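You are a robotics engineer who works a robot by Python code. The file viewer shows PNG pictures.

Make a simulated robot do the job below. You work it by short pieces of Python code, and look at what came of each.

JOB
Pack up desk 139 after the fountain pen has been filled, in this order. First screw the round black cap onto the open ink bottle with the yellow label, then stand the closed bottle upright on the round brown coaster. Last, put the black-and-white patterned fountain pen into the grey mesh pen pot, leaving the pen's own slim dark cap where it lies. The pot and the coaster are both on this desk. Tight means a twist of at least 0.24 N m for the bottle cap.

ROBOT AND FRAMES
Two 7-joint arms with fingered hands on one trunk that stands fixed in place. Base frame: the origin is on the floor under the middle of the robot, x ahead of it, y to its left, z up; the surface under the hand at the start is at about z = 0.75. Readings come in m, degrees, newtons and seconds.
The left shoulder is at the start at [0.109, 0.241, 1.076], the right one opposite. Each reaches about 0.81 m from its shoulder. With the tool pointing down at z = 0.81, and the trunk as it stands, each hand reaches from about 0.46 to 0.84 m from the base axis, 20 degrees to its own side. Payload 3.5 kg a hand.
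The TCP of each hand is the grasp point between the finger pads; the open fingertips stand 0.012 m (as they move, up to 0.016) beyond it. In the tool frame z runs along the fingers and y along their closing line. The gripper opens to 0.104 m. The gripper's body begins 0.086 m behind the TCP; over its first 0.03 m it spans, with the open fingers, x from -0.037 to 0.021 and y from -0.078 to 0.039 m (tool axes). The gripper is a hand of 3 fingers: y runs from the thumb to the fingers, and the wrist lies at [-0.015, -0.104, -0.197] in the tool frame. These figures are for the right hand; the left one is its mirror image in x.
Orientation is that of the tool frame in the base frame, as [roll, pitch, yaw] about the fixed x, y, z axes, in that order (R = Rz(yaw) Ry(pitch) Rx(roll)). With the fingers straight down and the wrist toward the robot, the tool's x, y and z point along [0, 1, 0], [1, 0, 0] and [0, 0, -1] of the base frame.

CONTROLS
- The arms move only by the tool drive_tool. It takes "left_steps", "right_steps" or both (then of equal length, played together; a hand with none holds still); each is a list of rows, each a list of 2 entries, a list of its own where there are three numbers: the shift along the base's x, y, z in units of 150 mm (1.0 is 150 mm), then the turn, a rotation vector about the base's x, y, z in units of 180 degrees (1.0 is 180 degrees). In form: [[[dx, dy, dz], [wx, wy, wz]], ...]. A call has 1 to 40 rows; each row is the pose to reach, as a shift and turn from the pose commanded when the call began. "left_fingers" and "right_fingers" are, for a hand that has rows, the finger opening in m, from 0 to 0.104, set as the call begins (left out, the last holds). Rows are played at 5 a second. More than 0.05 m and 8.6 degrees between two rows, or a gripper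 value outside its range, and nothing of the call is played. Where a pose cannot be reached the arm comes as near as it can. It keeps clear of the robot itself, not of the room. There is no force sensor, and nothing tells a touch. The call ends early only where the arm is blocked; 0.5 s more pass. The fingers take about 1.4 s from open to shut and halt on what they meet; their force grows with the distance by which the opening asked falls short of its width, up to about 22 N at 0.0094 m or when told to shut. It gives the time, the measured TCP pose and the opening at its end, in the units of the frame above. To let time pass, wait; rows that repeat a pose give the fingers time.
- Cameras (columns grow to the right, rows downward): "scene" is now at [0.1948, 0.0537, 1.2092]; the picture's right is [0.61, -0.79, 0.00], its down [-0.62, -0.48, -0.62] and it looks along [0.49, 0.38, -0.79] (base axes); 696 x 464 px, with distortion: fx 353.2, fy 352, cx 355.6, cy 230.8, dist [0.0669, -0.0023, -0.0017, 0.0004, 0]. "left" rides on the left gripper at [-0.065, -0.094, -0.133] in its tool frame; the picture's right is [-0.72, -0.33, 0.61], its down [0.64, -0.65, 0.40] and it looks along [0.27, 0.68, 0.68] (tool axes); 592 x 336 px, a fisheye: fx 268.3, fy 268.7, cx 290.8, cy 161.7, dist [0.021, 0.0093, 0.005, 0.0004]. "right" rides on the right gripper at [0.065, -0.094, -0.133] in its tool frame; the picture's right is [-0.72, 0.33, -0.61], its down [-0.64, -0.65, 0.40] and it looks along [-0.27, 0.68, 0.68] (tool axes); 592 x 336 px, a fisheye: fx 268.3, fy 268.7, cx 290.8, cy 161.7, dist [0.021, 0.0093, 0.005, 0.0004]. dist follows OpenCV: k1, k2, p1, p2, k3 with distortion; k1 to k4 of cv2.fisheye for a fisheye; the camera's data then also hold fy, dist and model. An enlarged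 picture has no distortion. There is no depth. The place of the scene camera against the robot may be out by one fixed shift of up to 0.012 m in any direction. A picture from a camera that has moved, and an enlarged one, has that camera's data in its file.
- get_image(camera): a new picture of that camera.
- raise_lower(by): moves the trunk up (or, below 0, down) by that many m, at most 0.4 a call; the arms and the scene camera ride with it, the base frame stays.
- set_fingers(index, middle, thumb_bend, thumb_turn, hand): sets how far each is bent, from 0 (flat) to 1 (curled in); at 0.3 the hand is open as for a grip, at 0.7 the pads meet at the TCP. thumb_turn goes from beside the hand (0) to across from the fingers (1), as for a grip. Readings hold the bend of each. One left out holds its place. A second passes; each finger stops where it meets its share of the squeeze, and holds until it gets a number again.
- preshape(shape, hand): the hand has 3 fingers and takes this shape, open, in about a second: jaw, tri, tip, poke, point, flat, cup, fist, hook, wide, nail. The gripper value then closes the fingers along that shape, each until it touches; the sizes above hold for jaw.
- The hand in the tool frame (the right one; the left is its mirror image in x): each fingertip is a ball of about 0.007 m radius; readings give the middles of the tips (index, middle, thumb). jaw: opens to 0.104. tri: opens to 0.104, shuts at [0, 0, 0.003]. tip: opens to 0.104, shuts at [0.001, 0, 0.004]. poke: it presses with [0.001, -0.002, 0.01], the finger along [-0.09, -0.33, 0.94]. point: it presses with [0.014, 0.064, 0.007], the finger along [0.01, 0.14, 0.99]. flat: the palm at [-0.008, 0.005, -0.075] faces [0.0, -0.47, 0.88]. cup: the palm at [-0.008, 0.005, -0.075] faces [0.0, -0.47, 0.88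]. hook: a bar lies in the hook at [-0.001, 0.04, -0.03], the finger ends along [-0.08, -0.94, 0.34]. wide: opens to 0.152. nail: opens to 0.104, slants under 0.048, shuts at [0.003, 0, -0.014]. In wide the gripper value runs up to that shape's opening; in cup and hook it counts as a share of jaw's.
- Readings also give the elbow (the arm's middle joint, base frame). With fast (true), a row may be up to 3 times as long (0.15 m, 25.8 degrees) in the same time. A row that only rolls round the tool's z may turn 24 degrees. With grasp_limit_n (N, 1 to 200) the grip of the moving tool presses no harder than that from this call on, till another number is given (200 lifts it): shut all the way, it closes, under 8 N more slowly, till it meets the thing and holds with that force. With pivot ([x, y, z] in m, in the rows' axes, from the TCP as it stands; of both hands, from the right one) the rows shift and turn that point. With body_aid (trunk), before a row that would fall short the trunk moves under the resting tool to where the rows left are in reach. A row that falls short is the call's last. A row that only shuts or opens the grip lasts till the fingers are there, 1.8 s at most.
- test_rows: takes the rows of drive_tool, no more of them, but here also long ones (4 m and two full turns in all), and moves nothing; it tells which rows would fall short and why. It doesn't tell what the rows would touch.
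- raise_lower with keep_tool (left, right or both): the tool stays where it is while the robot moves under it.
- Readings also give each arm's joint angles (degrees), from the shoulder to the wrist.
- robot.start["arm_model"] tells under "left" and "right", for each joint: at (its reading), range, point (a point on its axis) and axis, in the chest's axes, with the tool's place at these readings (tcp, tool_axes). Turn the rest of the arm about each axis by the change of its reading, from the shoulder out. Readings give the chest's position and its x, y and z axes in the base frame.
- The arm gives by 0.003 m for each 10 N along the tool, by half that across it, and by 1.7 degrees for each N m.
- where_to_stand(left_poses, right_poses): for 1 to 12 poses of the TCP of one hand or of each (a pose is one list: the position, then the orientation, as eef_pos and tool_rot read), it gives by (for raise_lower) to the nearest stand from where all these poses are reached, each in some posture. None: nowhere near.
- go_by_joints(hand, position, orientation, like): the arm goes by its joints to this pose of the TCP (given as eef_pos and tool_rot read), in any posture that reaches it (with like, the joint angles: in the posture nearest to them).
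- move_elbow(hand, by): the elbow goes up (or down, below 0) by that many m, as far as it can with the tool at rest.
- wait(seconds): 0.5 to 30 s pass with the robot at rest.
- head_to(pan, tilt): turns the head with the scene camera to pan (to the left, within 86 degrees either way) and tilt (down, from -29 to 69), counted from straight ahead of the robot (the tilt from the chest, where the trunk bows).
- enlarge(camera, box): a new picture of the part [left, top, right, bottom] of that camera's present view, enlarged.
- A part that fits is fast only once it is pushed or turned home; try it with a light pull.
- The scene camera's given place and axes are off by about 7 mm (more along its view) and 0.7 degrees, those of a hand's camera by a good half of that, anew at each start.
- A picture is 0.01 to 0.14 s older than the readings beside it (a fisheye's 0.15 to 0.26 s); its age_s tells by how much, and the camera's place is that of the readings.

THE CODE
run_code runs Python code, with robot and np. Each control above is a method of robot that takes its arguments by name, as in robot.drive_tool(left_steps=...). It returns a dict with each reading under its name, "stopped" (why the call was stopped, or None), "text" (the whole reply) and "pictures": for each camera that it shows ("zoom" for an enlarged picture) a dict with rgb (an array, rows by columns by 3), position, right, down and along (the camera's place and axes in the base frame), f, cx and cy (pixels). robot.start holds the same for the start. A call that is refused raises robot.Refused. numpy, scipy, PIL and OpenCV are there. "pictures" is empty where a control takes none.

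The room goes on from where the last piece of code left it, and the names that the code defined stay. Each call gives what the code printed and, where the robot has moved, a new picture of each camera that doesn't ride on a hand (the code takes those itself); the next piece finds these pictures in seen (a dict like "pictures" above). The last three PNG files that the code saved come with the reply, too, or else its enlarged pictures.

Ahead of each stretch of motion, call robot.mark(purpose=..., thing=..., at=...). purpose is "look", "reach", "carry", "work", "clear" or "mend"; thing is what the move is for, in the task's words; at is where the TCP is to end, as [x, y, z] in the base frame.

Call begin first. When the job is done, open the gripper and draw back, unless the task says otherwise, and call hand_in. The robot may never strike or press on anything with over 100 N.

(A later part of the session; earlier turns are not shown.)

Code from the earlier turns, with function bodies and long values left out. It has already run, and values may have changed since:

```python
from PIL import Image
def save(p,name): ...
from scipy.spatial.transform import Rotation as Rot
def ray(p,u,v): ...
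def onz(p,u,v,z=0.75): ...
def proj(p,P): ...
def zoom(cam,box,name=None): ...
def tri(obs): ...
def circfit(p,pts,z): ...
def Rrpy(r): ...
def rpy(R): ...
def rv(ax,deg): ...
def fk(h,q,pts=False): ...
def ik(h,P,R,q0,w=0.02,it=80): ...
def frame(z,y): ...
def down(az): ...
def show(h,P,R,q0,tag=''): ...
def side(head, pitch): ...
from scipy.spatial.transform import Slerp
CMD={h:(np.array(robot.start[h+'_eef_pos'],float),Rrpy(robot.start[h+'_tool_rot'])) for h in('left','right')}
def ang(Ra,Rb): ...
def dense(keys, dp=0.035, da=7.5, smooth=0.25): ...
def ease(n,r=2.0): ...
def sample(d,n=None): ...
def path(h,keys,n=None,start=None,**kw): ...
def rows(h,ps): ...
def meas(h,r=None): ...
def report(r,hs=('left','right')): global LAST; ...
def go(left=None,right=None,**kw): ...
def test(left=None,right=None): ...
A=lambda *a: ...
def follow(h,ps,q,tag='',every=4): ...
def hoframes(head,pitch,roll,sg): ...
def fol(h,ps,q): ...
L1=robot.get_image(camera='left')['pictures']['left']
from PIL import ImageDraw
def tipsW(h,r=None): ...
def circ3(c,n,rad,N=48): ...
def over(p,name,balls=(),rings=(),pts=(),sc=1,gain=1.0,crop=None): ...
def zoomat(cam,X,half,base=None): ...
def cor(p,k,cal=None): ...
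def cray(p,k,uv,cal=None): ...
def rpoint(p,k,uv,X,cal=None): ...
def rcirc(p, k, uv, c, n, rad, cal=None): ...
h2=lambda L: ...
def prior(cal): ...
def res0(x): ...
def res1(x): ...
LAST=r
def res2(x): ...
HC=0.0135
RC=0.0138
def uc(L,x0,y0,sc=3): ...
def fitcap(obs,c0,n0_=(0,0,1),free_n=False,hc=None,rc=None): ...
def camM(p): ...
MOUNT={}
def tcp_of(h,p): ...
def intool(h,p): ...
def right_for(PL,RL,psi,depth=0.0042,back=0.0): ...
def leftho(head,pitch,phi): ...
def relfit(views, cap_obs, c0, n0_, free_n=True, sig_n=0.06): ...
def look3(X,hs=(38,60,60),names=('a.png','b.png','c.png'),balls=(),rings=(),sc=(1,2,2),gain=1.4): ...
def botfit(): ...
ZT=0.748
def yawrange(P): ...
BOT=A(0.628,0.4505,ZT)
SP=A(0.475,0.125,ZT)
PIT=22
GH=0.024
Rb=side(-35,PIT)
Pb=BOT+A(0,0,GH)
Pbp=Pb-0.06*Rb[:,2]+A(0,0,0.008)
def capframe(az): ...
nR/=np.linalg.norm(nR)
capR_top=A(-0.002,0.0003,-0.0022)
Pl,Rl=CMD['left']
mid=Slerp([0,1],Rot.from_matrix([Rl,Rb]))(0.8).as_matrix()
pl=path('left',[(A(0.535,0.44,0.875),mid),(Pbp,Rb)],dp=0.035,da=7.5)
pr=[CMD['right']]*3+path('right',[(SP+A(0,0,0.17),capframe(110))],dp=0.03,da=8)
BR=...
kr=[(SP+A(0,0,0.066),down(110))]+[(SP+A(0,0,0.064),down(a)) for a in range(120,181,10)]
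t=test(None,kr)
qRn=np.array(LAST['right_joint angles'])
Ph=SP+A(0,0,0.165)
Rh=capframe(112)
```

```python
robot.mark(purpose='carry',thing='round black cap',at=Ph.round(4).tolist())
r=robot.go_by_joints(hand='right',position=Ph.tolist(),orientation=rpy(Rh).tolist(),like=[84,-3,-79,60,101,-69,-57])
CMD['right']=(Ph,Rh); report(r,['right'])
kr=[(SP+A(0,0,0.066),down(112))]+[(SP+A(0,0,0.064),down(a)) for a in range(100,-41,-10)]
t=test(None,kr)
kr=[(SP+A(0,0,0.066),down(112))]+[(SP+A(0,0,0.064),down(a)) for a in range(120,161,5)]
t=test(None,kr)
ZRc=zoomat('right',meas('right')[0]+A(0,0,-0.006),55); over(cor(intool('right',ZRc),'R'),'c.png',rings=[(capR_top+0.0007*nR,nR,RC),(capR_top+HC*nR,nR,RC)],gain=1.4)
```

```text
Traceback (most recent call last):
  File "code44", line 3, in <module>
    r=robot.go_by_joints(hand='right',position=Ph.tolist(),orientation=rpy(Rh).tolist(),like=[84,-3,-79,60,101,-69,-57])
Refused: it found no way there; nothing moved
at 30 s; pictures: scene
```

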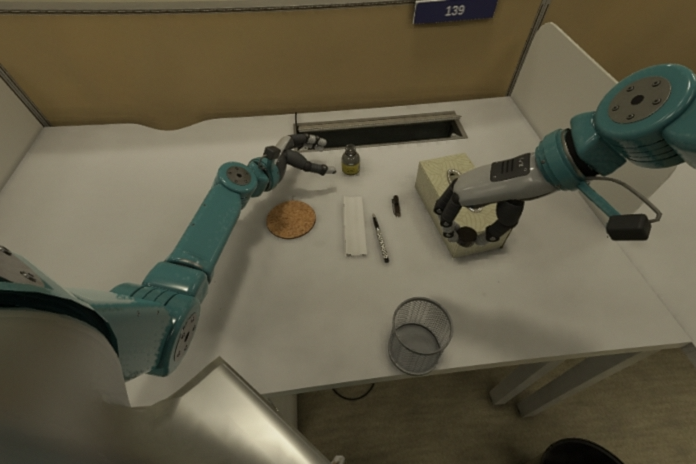

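```python
def swing(qa,qb):
    Ps=np.array([fk('right',qa*(1-s_)+qb*s_)[0] for s_ in np.linspace(0,1,21)]); a,b=Ps[0],Ps[-1]
    d=b-a; t=np.clip(((Ps-a)@d)/max(d@d,1e-9),0,1); return np.linalg.norm(Ps-a-np.outer(t,d),axis=1).max().round(3),Ps[:,2].min().round(3)
C=[]
for az in (112,100,85,70,55,40):
    for seed in ([84,-3,-79,60,101,-69,-57],[105,-8,-112,70,100,-45,-10]):
        qt,ep,er,el,mg=ik('right',Ph,capframe(az),seed,w=0.0); C.append((az,qt)); print(az,qt.round(0),round(ep,4),el.round(2),swing(qRn,qt))
```

```text
112 [ 84.  -2. -79.  60. 102. -69. -57.] 0.0 [ 0.36 -0.2   1.11] (np.float64(0.199), np.float64(0.908))
112 [ 92.  -2. -95.  60. 119. -60. -61.] 0.0 [ 0.37 -0.2   1.14] (np.float64(0.19), np.float64(0.906))
100 [ 84.   2. -81.  70.  96. -61. -40.] 0.0 [ 0.37 -0.22  1.1 ] (np.float64(0.179), np.float64(0.912))
100 [ 95.   2. -98.  70. 114. -49. -43.] 0.0 [ 0.37 -0.22  1.15] (np.float64(0.168), np.float64(0.911))
85 [ 86.   6. -85.  79.  85. -54. -15.] 0.0 [ 0.37 -0.24  1.11] (np.float64(0.157), np.float64(0.913))
85 [ 100.    4. -106.   79.  104.  -38.  -17.] 0.0 [ 0.38 -0.24  1.18] (np.float64(0.142), np.float64(0.913))
70 [ 87.   7. -89.  87.  70. -52.  12.] 0.0 [ 0.37 -0.25  1.12] (np.float64(0.142), np.float64(0.913))
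70 [ 108.    2. -116.   87.   89.  -29.   19.] 0.0 [ 0.37 -0.23  1.22] (np.float64(0.118), np.float64(0.913))
55 [ 87.   6. -90.  91.  56. -58.  36.] 0.0 [ 0.37 -0.24  1.12] (np.float64(0.137), np.float64(0.913))
55 [ 113.   -1. -120.   91.   70.  -32.   55.] 0.0 [ 0.37 -0.21  1.24] (np.float64(0.106), np.float64(0.913))
40 [ 86.   4. -90.  93.  47. -67.  55.] 0.0 [ 0.37 -0.23  1.11] (np.float64(0.14), np.float64(0.913))
40 [ 114.   -4. -120.   93.   62.  -42.   78.] 0.0 [ 0.37 -0.2   1.25] (np.float64(0.111), np.float64(0.913))
at 30 s; pictures: none, as the robot has not moved
```

```python
for az,qt in (C[3],C[5],C[7]):
    try:
        Rh=capframe(az)
        r=robot.go_by_joints(hand='right',position=Ph.tolist(),orientation=rpy(Rh).tolist(),like=qt.round(1).tolist())
        CMD['right']=(Ph,Rh); report(r,['right']); print('az',az); break
    except robot.Refused as e: print(az,e)
kr=[(SP+A(0,0,0.066),down(112))]+[(SP+A(0,0,0.064),down(a)) for a in range(100,-41,-10)]
t=test(None,kr)
kr=[(SP+A(0,0,0.066),down(112))]+[(SP+A(0,0,0.064),down(a)) for a in range(120,161,5)]
t=test(None,kr)
ZRc=zoomat('right',meas('right')[0]+A(0,0,-0.006),55); over(cor(intool('right',ZRc),'R'),'c.png',rings=[(capR_top+0.0007*nR,nR,RC),(capR_top+HC*nR,nR,RC)],gain=1.4)
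```

```text
100 it found no way there; nothing moved
85 it found no way there; nothing moved
70 it found no way there; nothing moved
right hand would fall short: row 7, 8, 9, 10, 11, 12, 13, 14, 15, 16 (row 7: joint 5, 7 at its end (1 is at the shoulder); short by 0.002 m and 3.0 degrees; the last pose is in reach with the trunk moved by -0.05 m; with body_aid the robot looks for a place from which the rows are in reach)
right fingertips at the last pose, as now bent (base frame): [[0.492, 0.12, 0.81], [0.481, 0.107, 0.81], [0.461, 0.138, 0.81]]
right hand would fall short: row 5, 6, 7, 8, 9, 10 (row 5: joint 2 at its end (1 is at the shoulder); short by 0.002 m and 6.0 degrees; the last pose is in reach with the trunk moved by -0.25 m; with body_aid the robot looks for a place from which the rows are in reach)
right fingertips at the last pose, as now bent (base frame): [[0.459, 0.125, 0.81], [0.465, 0.141, 0.81], [0.494, 0.119, 0.81]]
at 30 s; pictures: scene, c.png
```

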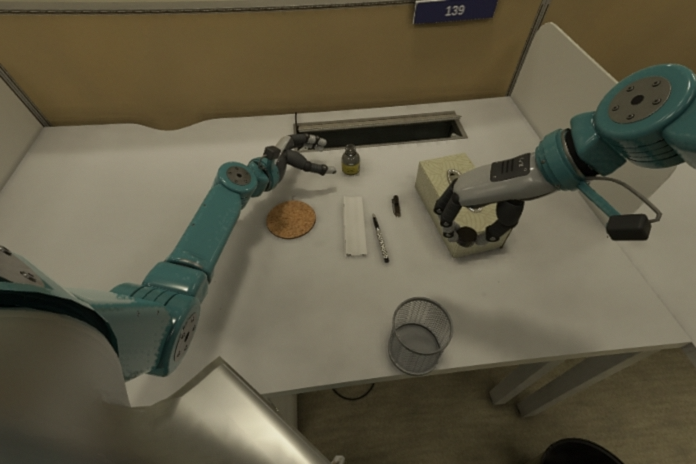

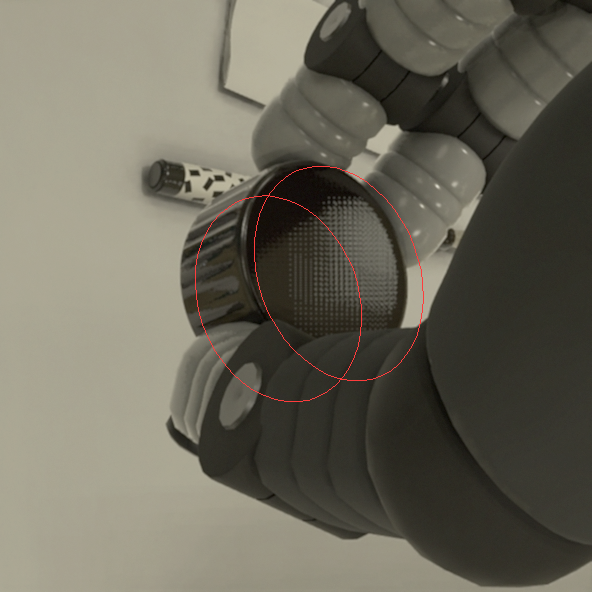

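```python
Pr0,Rr0=CMD['right']
P_,R_,J_=fk('right',qRn,True); fa=-J_[4][1]; fa*=np.sign(fa@(J_[5][0]-J_[3][0])); ha=R_@A(0,0.6,0.8)
hp=lambda v:(np.degrees(np.arctan2(v[1],v[0])).round(1),np.degrees(-np.arcsin(v[2])).round(1))
print('forearm',hp(fa),'hand',hp(ha))
def tilt(az,up):  # tool pitched forward by 'up' degrees from straight down
    R=down(az); return rv(R[:,0],-up)@R if (rv(R[:,0],-up)@R)[:,2]@R[:,1]>0 else rv(R[:,0],up)@R
stroke=[(SP+A(0,0,0.066),down(112)),(SP+A(0,0,0.064),down(50)),(SP+A(0,0,0.064),down(-10))]
import io,contextlib
def quiet(pl,pr):
    with contextlib.redirect_stdout(io.StringIO()): t=test(pl,pr)
    return t['text'].split('\n')[0][:110]
for up in (10,18,26):
    for azt in (45,30):
        ks=[(Ph+A(0,0,0.004),tilt(80,up)),(Ph+A(0,0,0.004),tilt(azt,up)),(Ph,down(azt+25)),(Ph,capframe(105))]
        pr=path('right',ks,da=8.2,smooth=0.15)
        print(up,azt,len(pr),quiet(None,pr+stroke))
```

```text
forearm (np.float64(59.3), np.float64(24.3)) hand (np.float64(108.5), np.float64(51.9))
10 45 17 right hand would fall short: row 19, 20 (row 19: joint 3, 7 at its end (1 is at the shoulder); short by 0.002 
10 30 21 every row is in reach
18 45 18 right hand would fall short: row 20, 21 (row 20: joint 3, 7 at its end (1 is at the shoulder); short by 0.002 
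18 30 21 every row is in reach
26 45 19 every row is in reach
26 30 23 every row is in reach
at 30 s; pictures: scene
```

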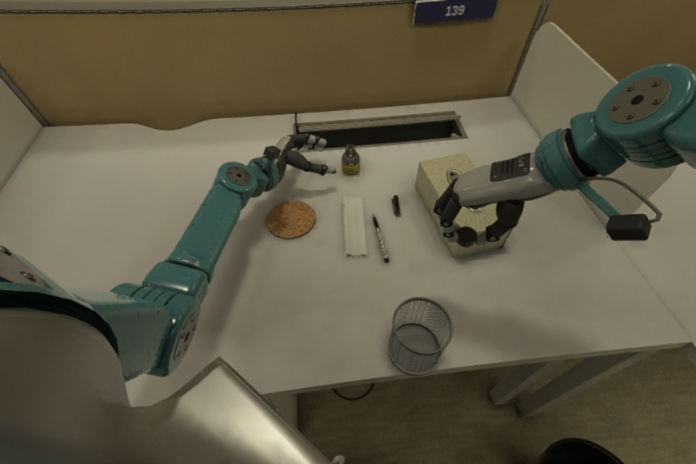

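```python
pr=path('right',[(Ph+A(0,0,0.004),tilt(80,18)),(Ph+A(0,0,0.004),tilt(30,18))],da=8.2,smooth=0.15)
pl=path('left',[(Pb-0.02*Rb[:,2]+A(0,0,0.001),Rb),(Pb,Rb)],n=len(pr)-3)
rest=path('right',[(Ph,down(55)),(Ph,capframe(108))],start=pr[-1],da=8.2,smooth=0.15)
s_=quiet(None,pr+rest+stroke); print(len(pr),s_,quiet(pl,pr))
if 'every row' in s_:
    robot.mark(purpose='reach',thing='ink bottle with the yellow label',at=Pb.round(4).tolist())
    r=go(left=pl,right=pr,left_fingers=0.062)
    R14=LAST
    Z14=look3(BOT+A(0,0,0.03),hs=(26,90,None),sc=(2,2,1),balls=tipsW('left'),rings=BR(BOT))
    print(quiet(None,path('right',[(Ph,down(55)),(Ph,capframe(108))],da=8.2,smooth=0.15)+stroke))
```

```text
12 every row is in reach every row is in reach
t 33.8 stopped None
left [0.6287 0.4524 0.7709] [-179.4, 67.9, 145.5] dev [ 0.0007  0.0019 -0.0011] [-0.13  0.21 -0.06] w 0.0617 elbow [0.1854, 0.3384, 0.9145] 
   q [26.0, 17.1, 23.5, 54.9, 81.9, -25.2, -3.9] tips [[-0.0055, 0.0381, 0.0041], [0.0109, 0.0378, 0.0043], [-0.0009, -0.0393, 0.003]] [0.46, 0.46, 0.46, 0.99]
right [0.4777 0.1264 0.9172] [162.1, 0.0, 119.8] dev [0.0027 0.0014 0.0002] [-0.05  0.09 -0.2 ] w 0.0209 elbow [0.369, -0.2029, 1.2272] 
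   q [110.4, -3.2, -121.8, 104.7, 28.2, -58.8, 112.1] tips [[0.007, 0.0149, 0.0043], [-0.0098, 0.0163, 0.0048], [0.001, -0.0194, 0.0025]] [0.63, 0.64, 0.61, 1.0]
every row is in reach
at 34 s; pictures: scene, a.png, b.png
```

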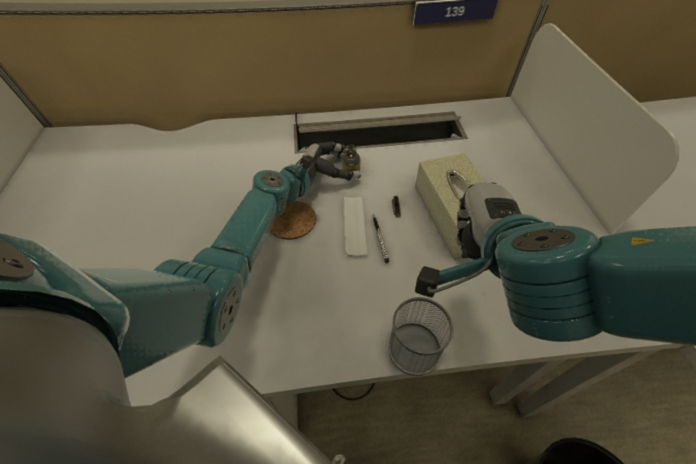

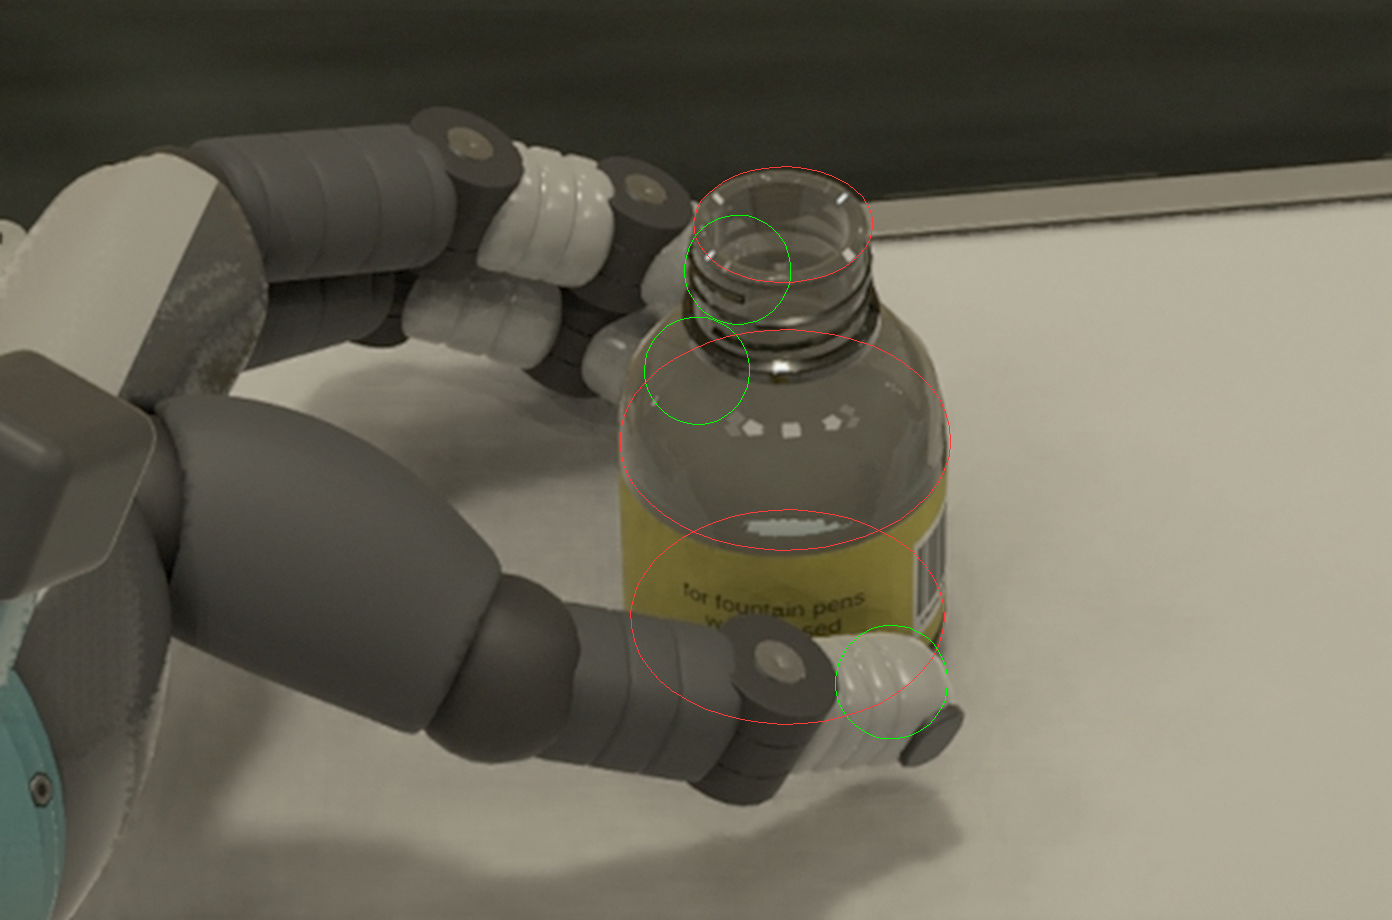

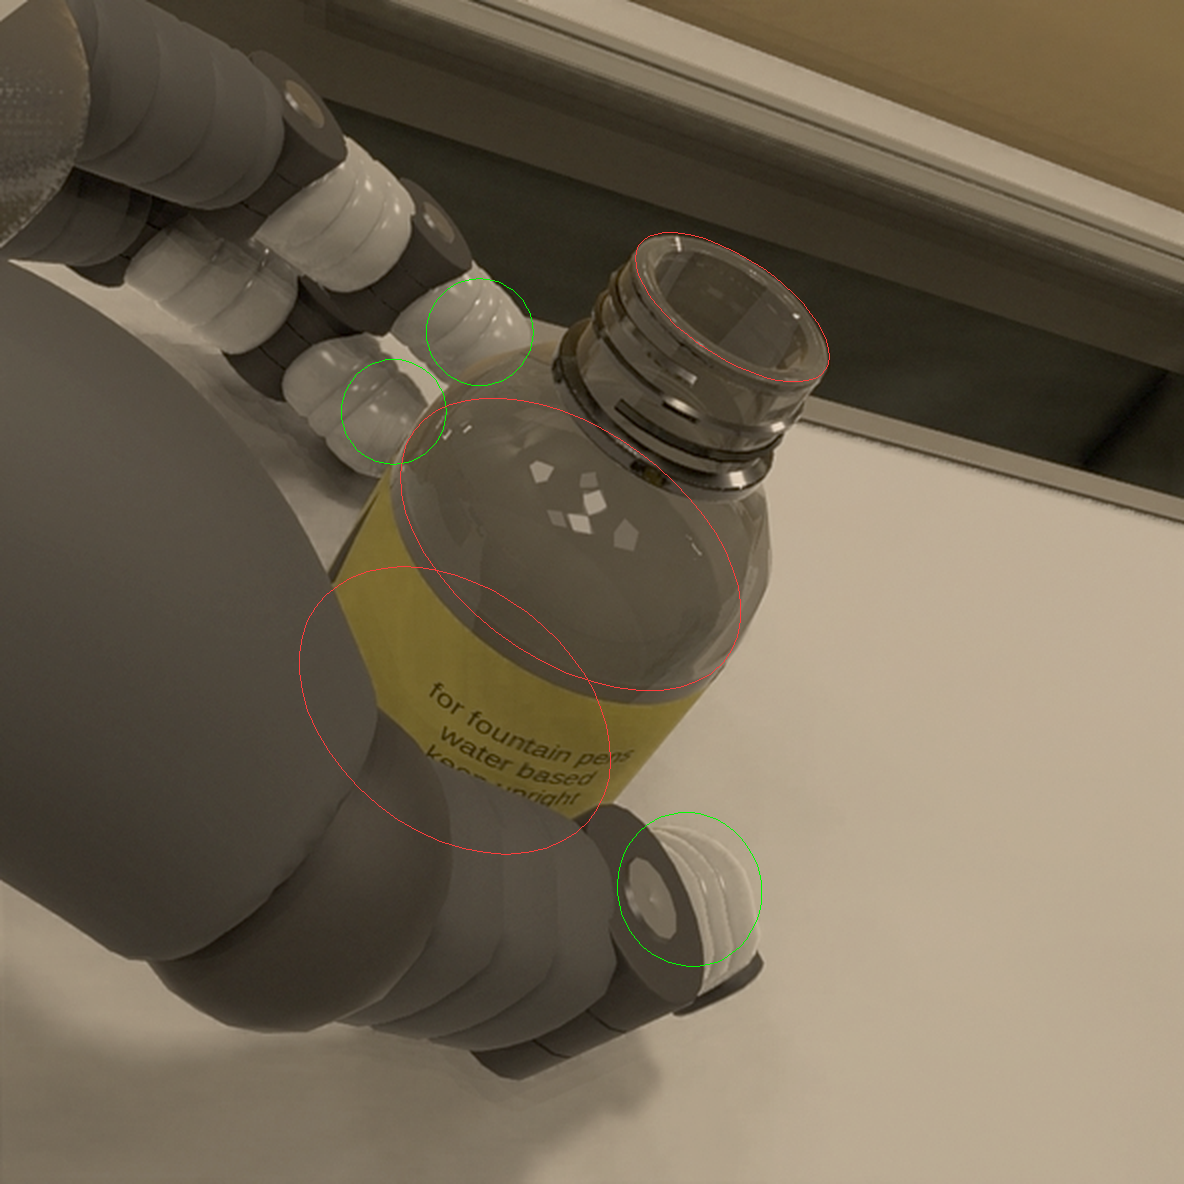

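```python
hv=A(np.cos(np.radians(-35)),np.sin(np.radians(-35)),0)
Pb2=Pb+0.0008*hv+A(0,0,0.0005)
r=go(left=[(Pb2,Rb)]*4,left_fingers=0.0,grasp_limit_n=8)
R15=LAST
Z15=look3(BOT+A(0,0,0.03),hs=(26,90,None),sc=(1,2,1),balls=tipsW('left'),rings=BR(BOT))
```

```text
t 35.6 stopped None
left [0.6291 0.4503 0.7726] [-179.4, 67.9, 145.5] dev [0.0004 0.0003 0.0001] [-0.13  0.21 -0.06] w 0.0349 elbow [0.1854, 0.3384, 0.9145] 
   q [26.0, 17.1, 23.3, 55.3, 81.3, -25.1, -3.1] tips [[-0.0057, 0.0217, 0.0037], [0.0109, 0.0235, 0.0036], [0.0001, -0.0273, 0.0031]] [0.58, 0.57, 0.55, 1.0]
at 36 s; pictures: scene, a.png, b.png
```

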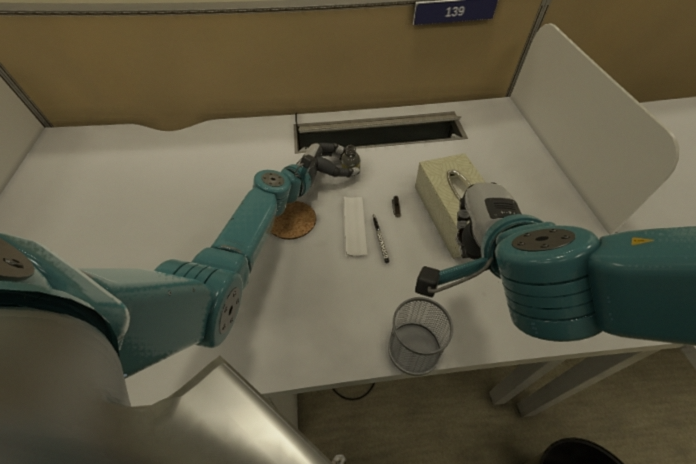

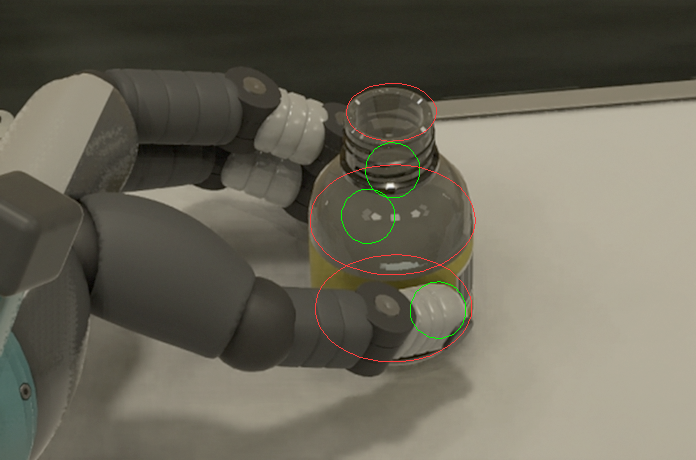

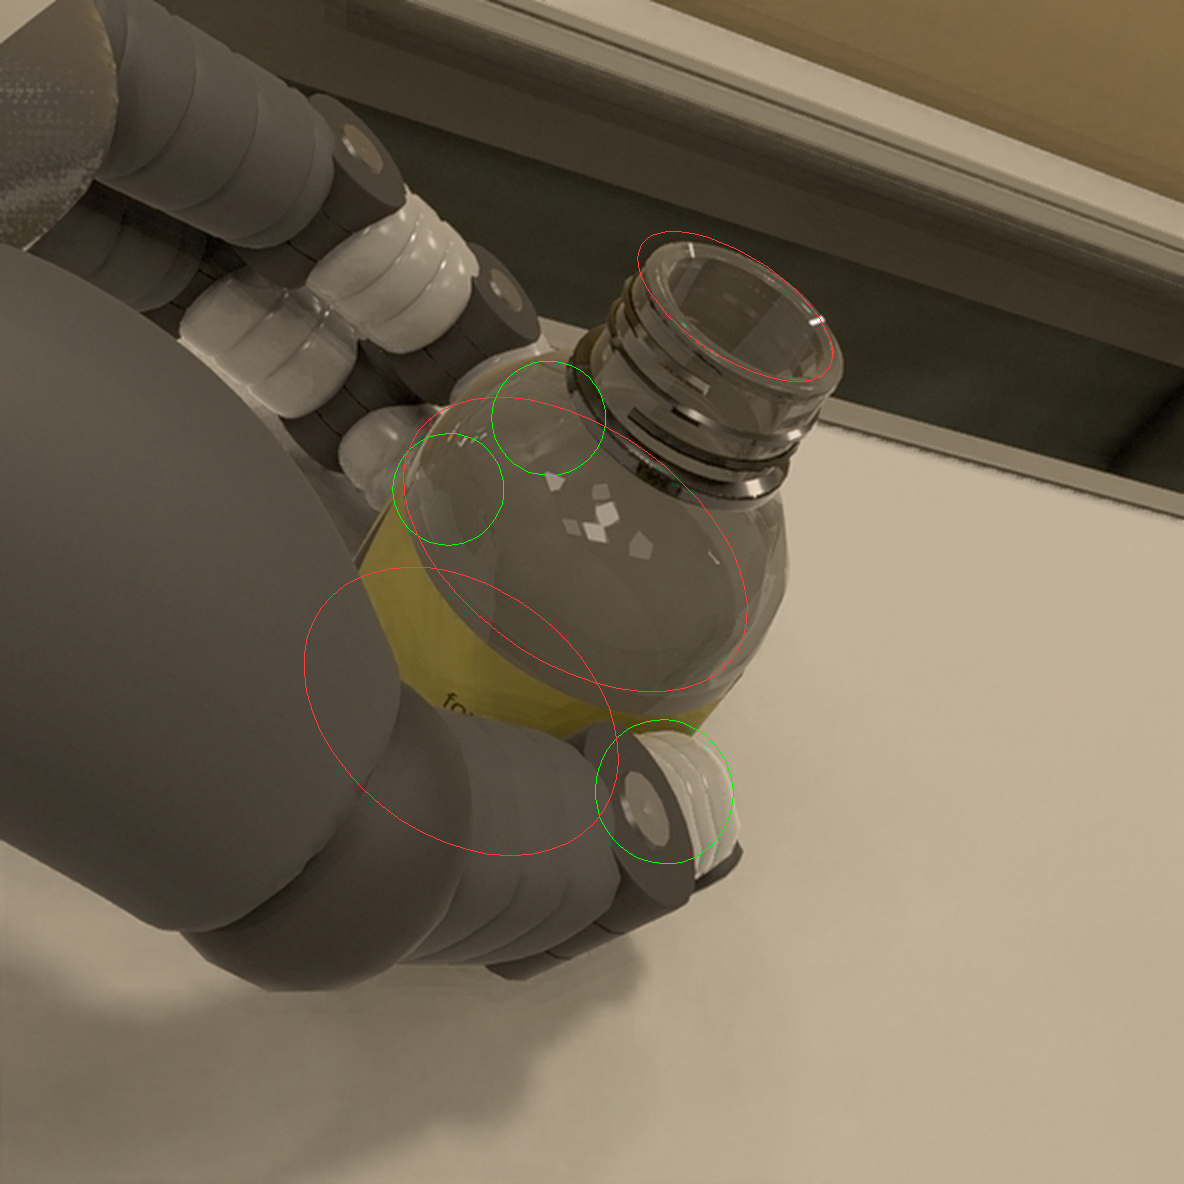

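```python
BOX=[int(v) for v in np.r_[proj(L1,A(0,0,0))[0]*0+A(250,60),A(430,240)]]
za=zoom('left',BOX)
robot.mark(purpose='carry',thing='ink bottle with the yellow label',at=(SP+A(0,0,GH)).round(4).tolist())
r=go(left=path('left',[(Pb2+A(0,0,0.015),Rb)],n=4))
zb=zoom('left',BOX)
def sbs(a,b,name,gain=1.4):
    im=np.concatenate([a['rgb'],b['rgb']],1).astype(float); im=255*(im/255)**(1/gain); im=Image.fromarray(im.astype('uint8')); d=ImageDraw.Draw(im)
    W=a['rgb'].shape[1]
    for x in range(100,W,100):
        for y in range(100,a['rgb'].shape[0],100):
            for o in(0,W): d.line([x+o-3,y,x+o+3,y],fill=(0,255,255)); d.line([x+o,y-3,x+o,y+3],fill=(0,255,255))
    im.save(name)
sbs(za,zb,'a.png')
```

```text
t 36.7 stopped None
left [0.6294 0.4497 0.7867] [-179.1, 68.0, 145.8] dev [ 0.0007 -0.0003 -0.0008] [-0.28  0.19 -0.03] w 0.0336 elbow [0.1744, 0.3436, 0.9171] 
   q [24.5, 17.8, 21.8, 59.9, 75.4, -24.9, 5.7] tips [[-0.0057, 0.0217, 0.0037], [0.0109, 0.0235, 0.0036], [0.0001, -0.0273, 0.0031]] [0.58, 0.57, 0.55, 1.0]
at 37 s; pictures: scene, a.png
```

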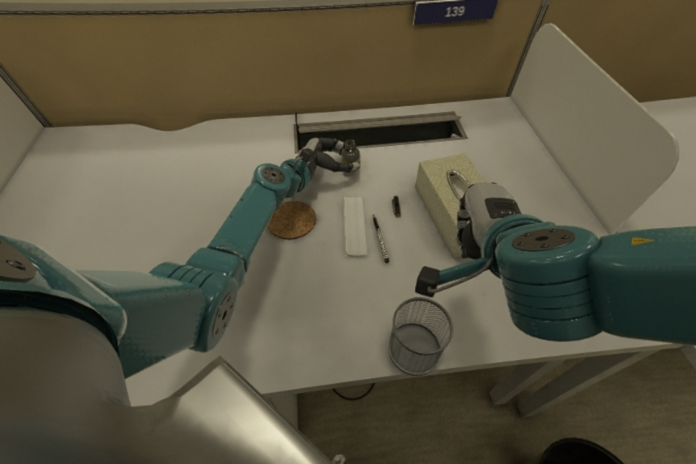

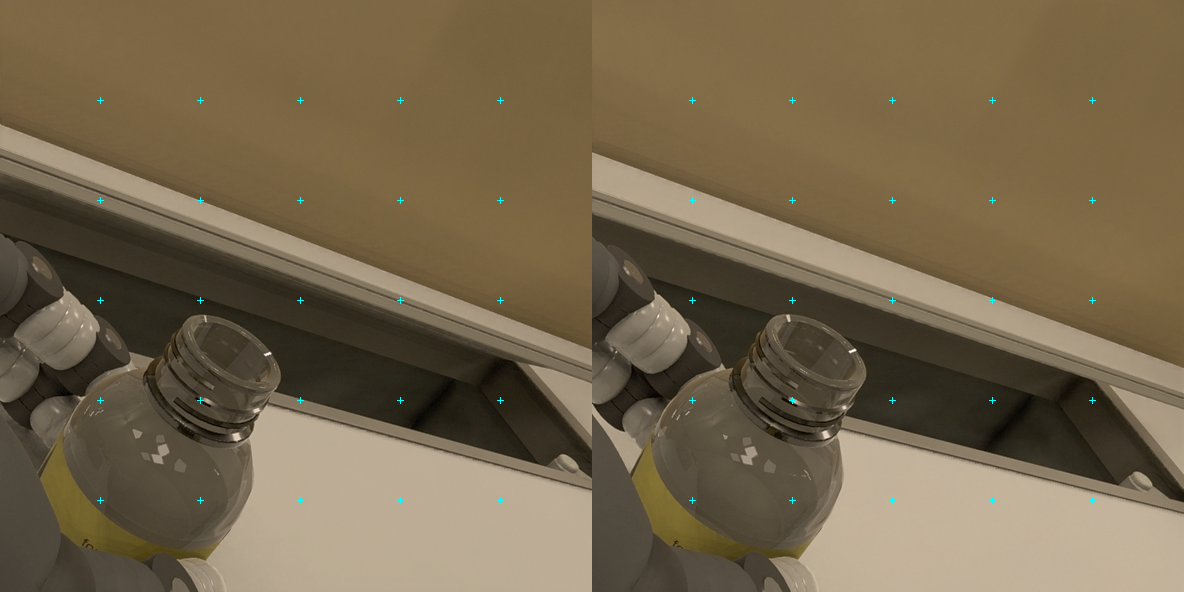

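```python
Rs=side(-92,PIT)
pl=path('left',[(A(0.60,0.415,ZT+GH+0.032),side(-43,PIT)),(A(0.525,0.29,ZT+GH+0.034),side(-66,PIT)),(SP+A(0.003,0.02,GH+0.026),side(-89,PIT)),(SP+A(0,0,GH+0.008),Rs)],dp=0.026,da=6)
pr=path('right',[(Ph,down(55)),(SP+A(0,0,0.125),capframe(110))],n=len(pl),smooth=0.2)
print(len(pl),quiet(pl,pr+[]),quiet(None,pr+stroke))
r=go(left=pl,right=pr)
R16=LAST
zc=zoom('left',BOX); sbs(zb,zc,'a.png')
Z16=look3(SP+A(0,0,0.07),hs=(None,None,70),sc=(1,1,1),balls=tipsW('left'),rings=BR(SP+A(0,0,0.008)))
ZS16=zoomat('scene',SP+A(0,0,0.07),40); over(cor(ZS16,'S'),'b.png',balls=tipsW('left'),rings=BR(SP+A(0,0,0.008)),gain=1.4,sc=2)
```

```text
16 every row is in reach every row is in reach
t 40.4 stopped None
left [0.4744 0.1249 0.7799] [179.9, 68.1, 87.8] dev [-0.0006 -0.0001 -0.0001] [-0.1  -0.03 -0.11] w 0.0347 elbow [0.1034, 0.3099, 0.8847] 
   q [8.6, 12.9, 0.0, 86.2, 84.2, -54.5, -5.6] tips [[-0.0057, 0.0217, 0.0037], [0.0109, 0.0235, 0.0036], [0.0001, -0.0273, 0.0031]] [0.59, 0.57, 0.55, 1.0]
right [0.4756 0.1264 0.8738] [178.8, 1.0, -159.8] dev [0.0006 0.0014 0.0008] [0.15 0.09 0.21] w 0.0209 elbow [0.3665, -0.1985, 1.1195] 
   q [87.3, -2.5, -94.6, 57.6, 115.6, -57.5, -61.7] tips [[0.007, 0.0149, 0.0043], [-0.0098, 0.0163, 0.0048], [0.001, -0.0194, 0.0025]] [0.63, 0.64, 0.61, 1.0]
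at 40 s; pictures: scene, a.png, c.png, b.png
```

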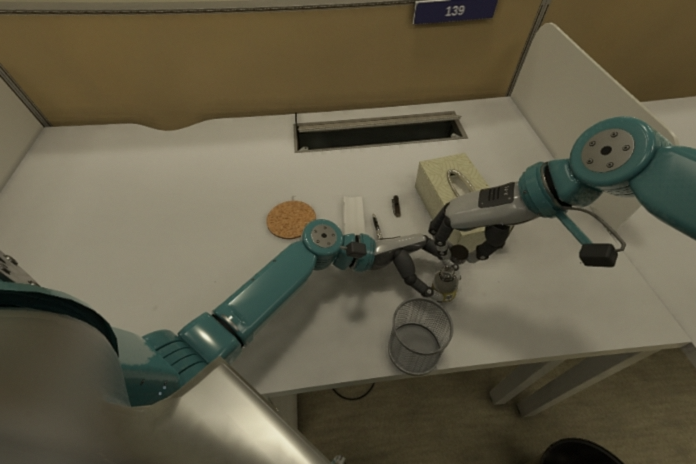

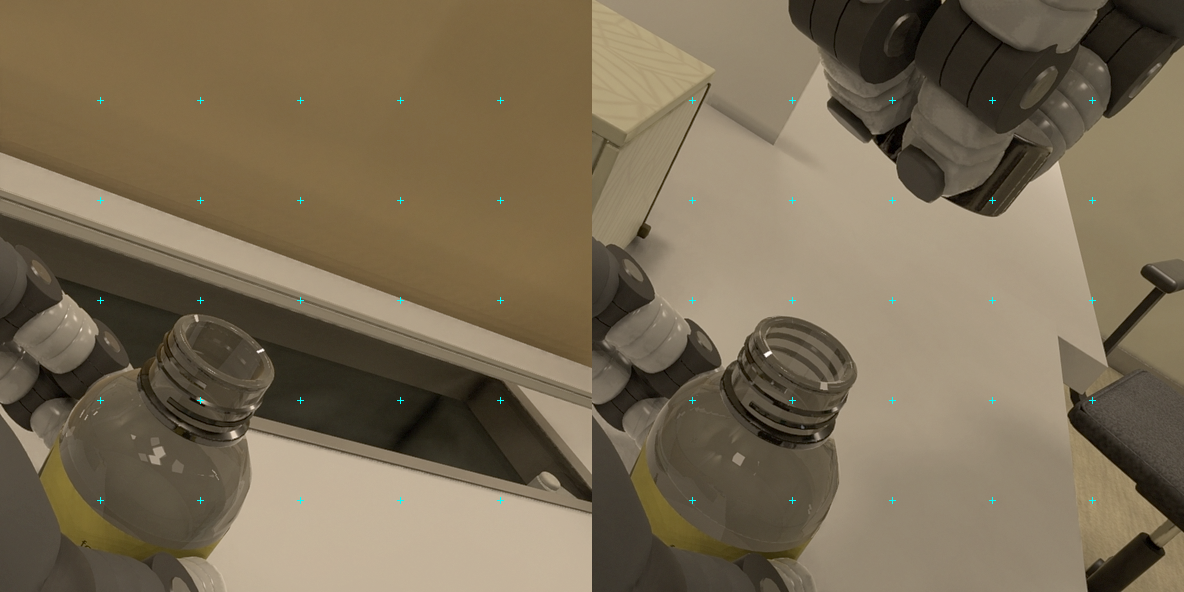

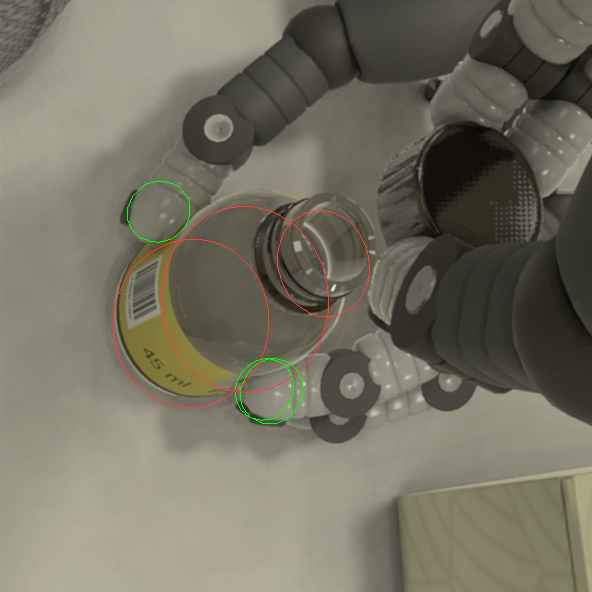

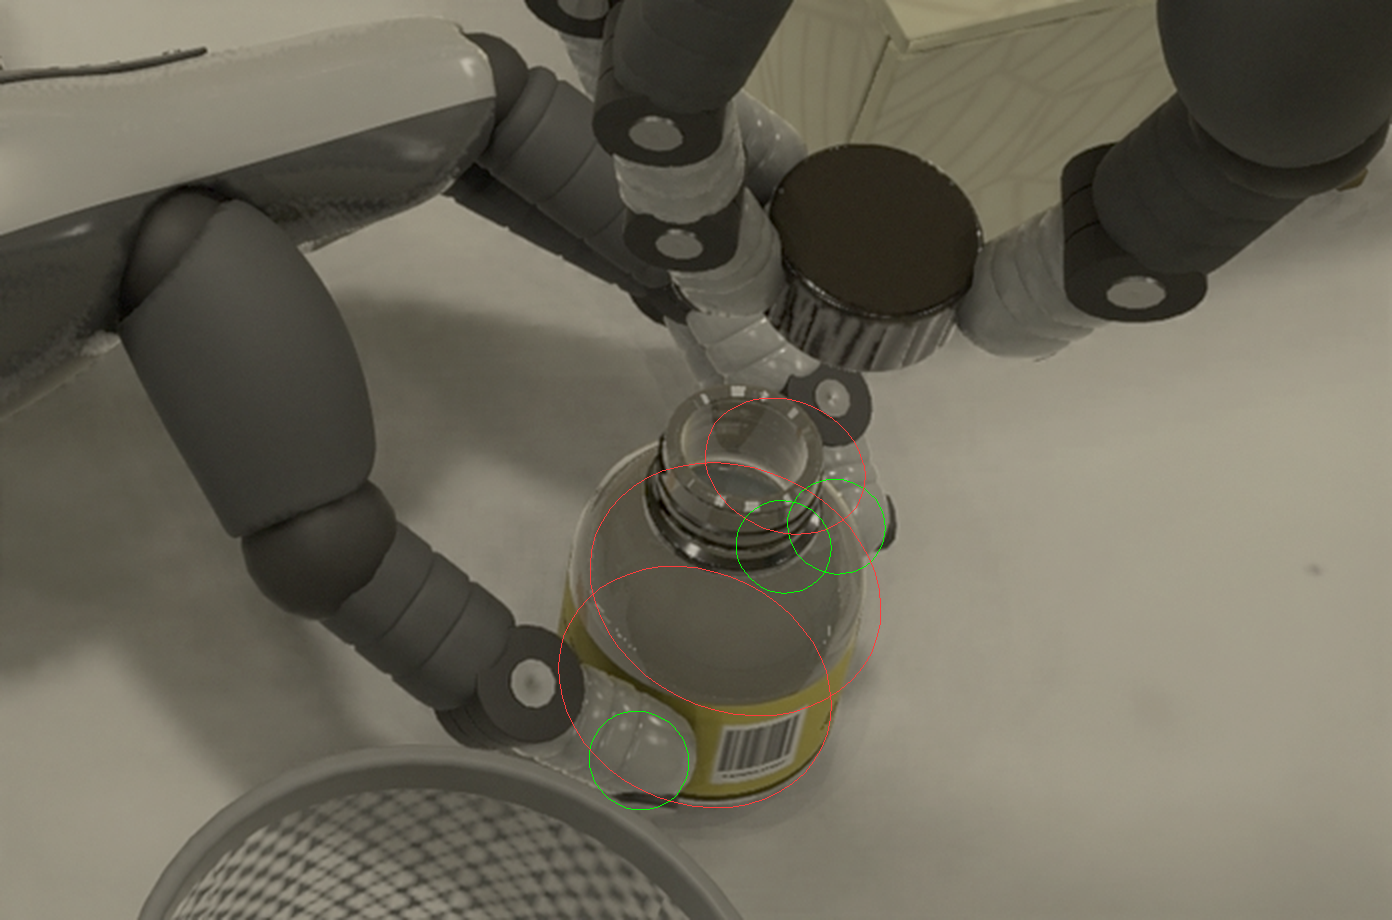

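```python
Bc=SP+A(0,0.002,0.045)
Z17={'S':zoomat('scene',Bc,24),'L':zoomat('left',Bc+A(0,0,0.005),70),'R':zoomat('right',Bc,45)}
for k,nm in zip('SLR',('a.png','b.png','c.png')): over(Z17[k],nm,gain=1.5,sc=2)
```

```text
at 40 s; pictures: a.png, b.png, c.png
```

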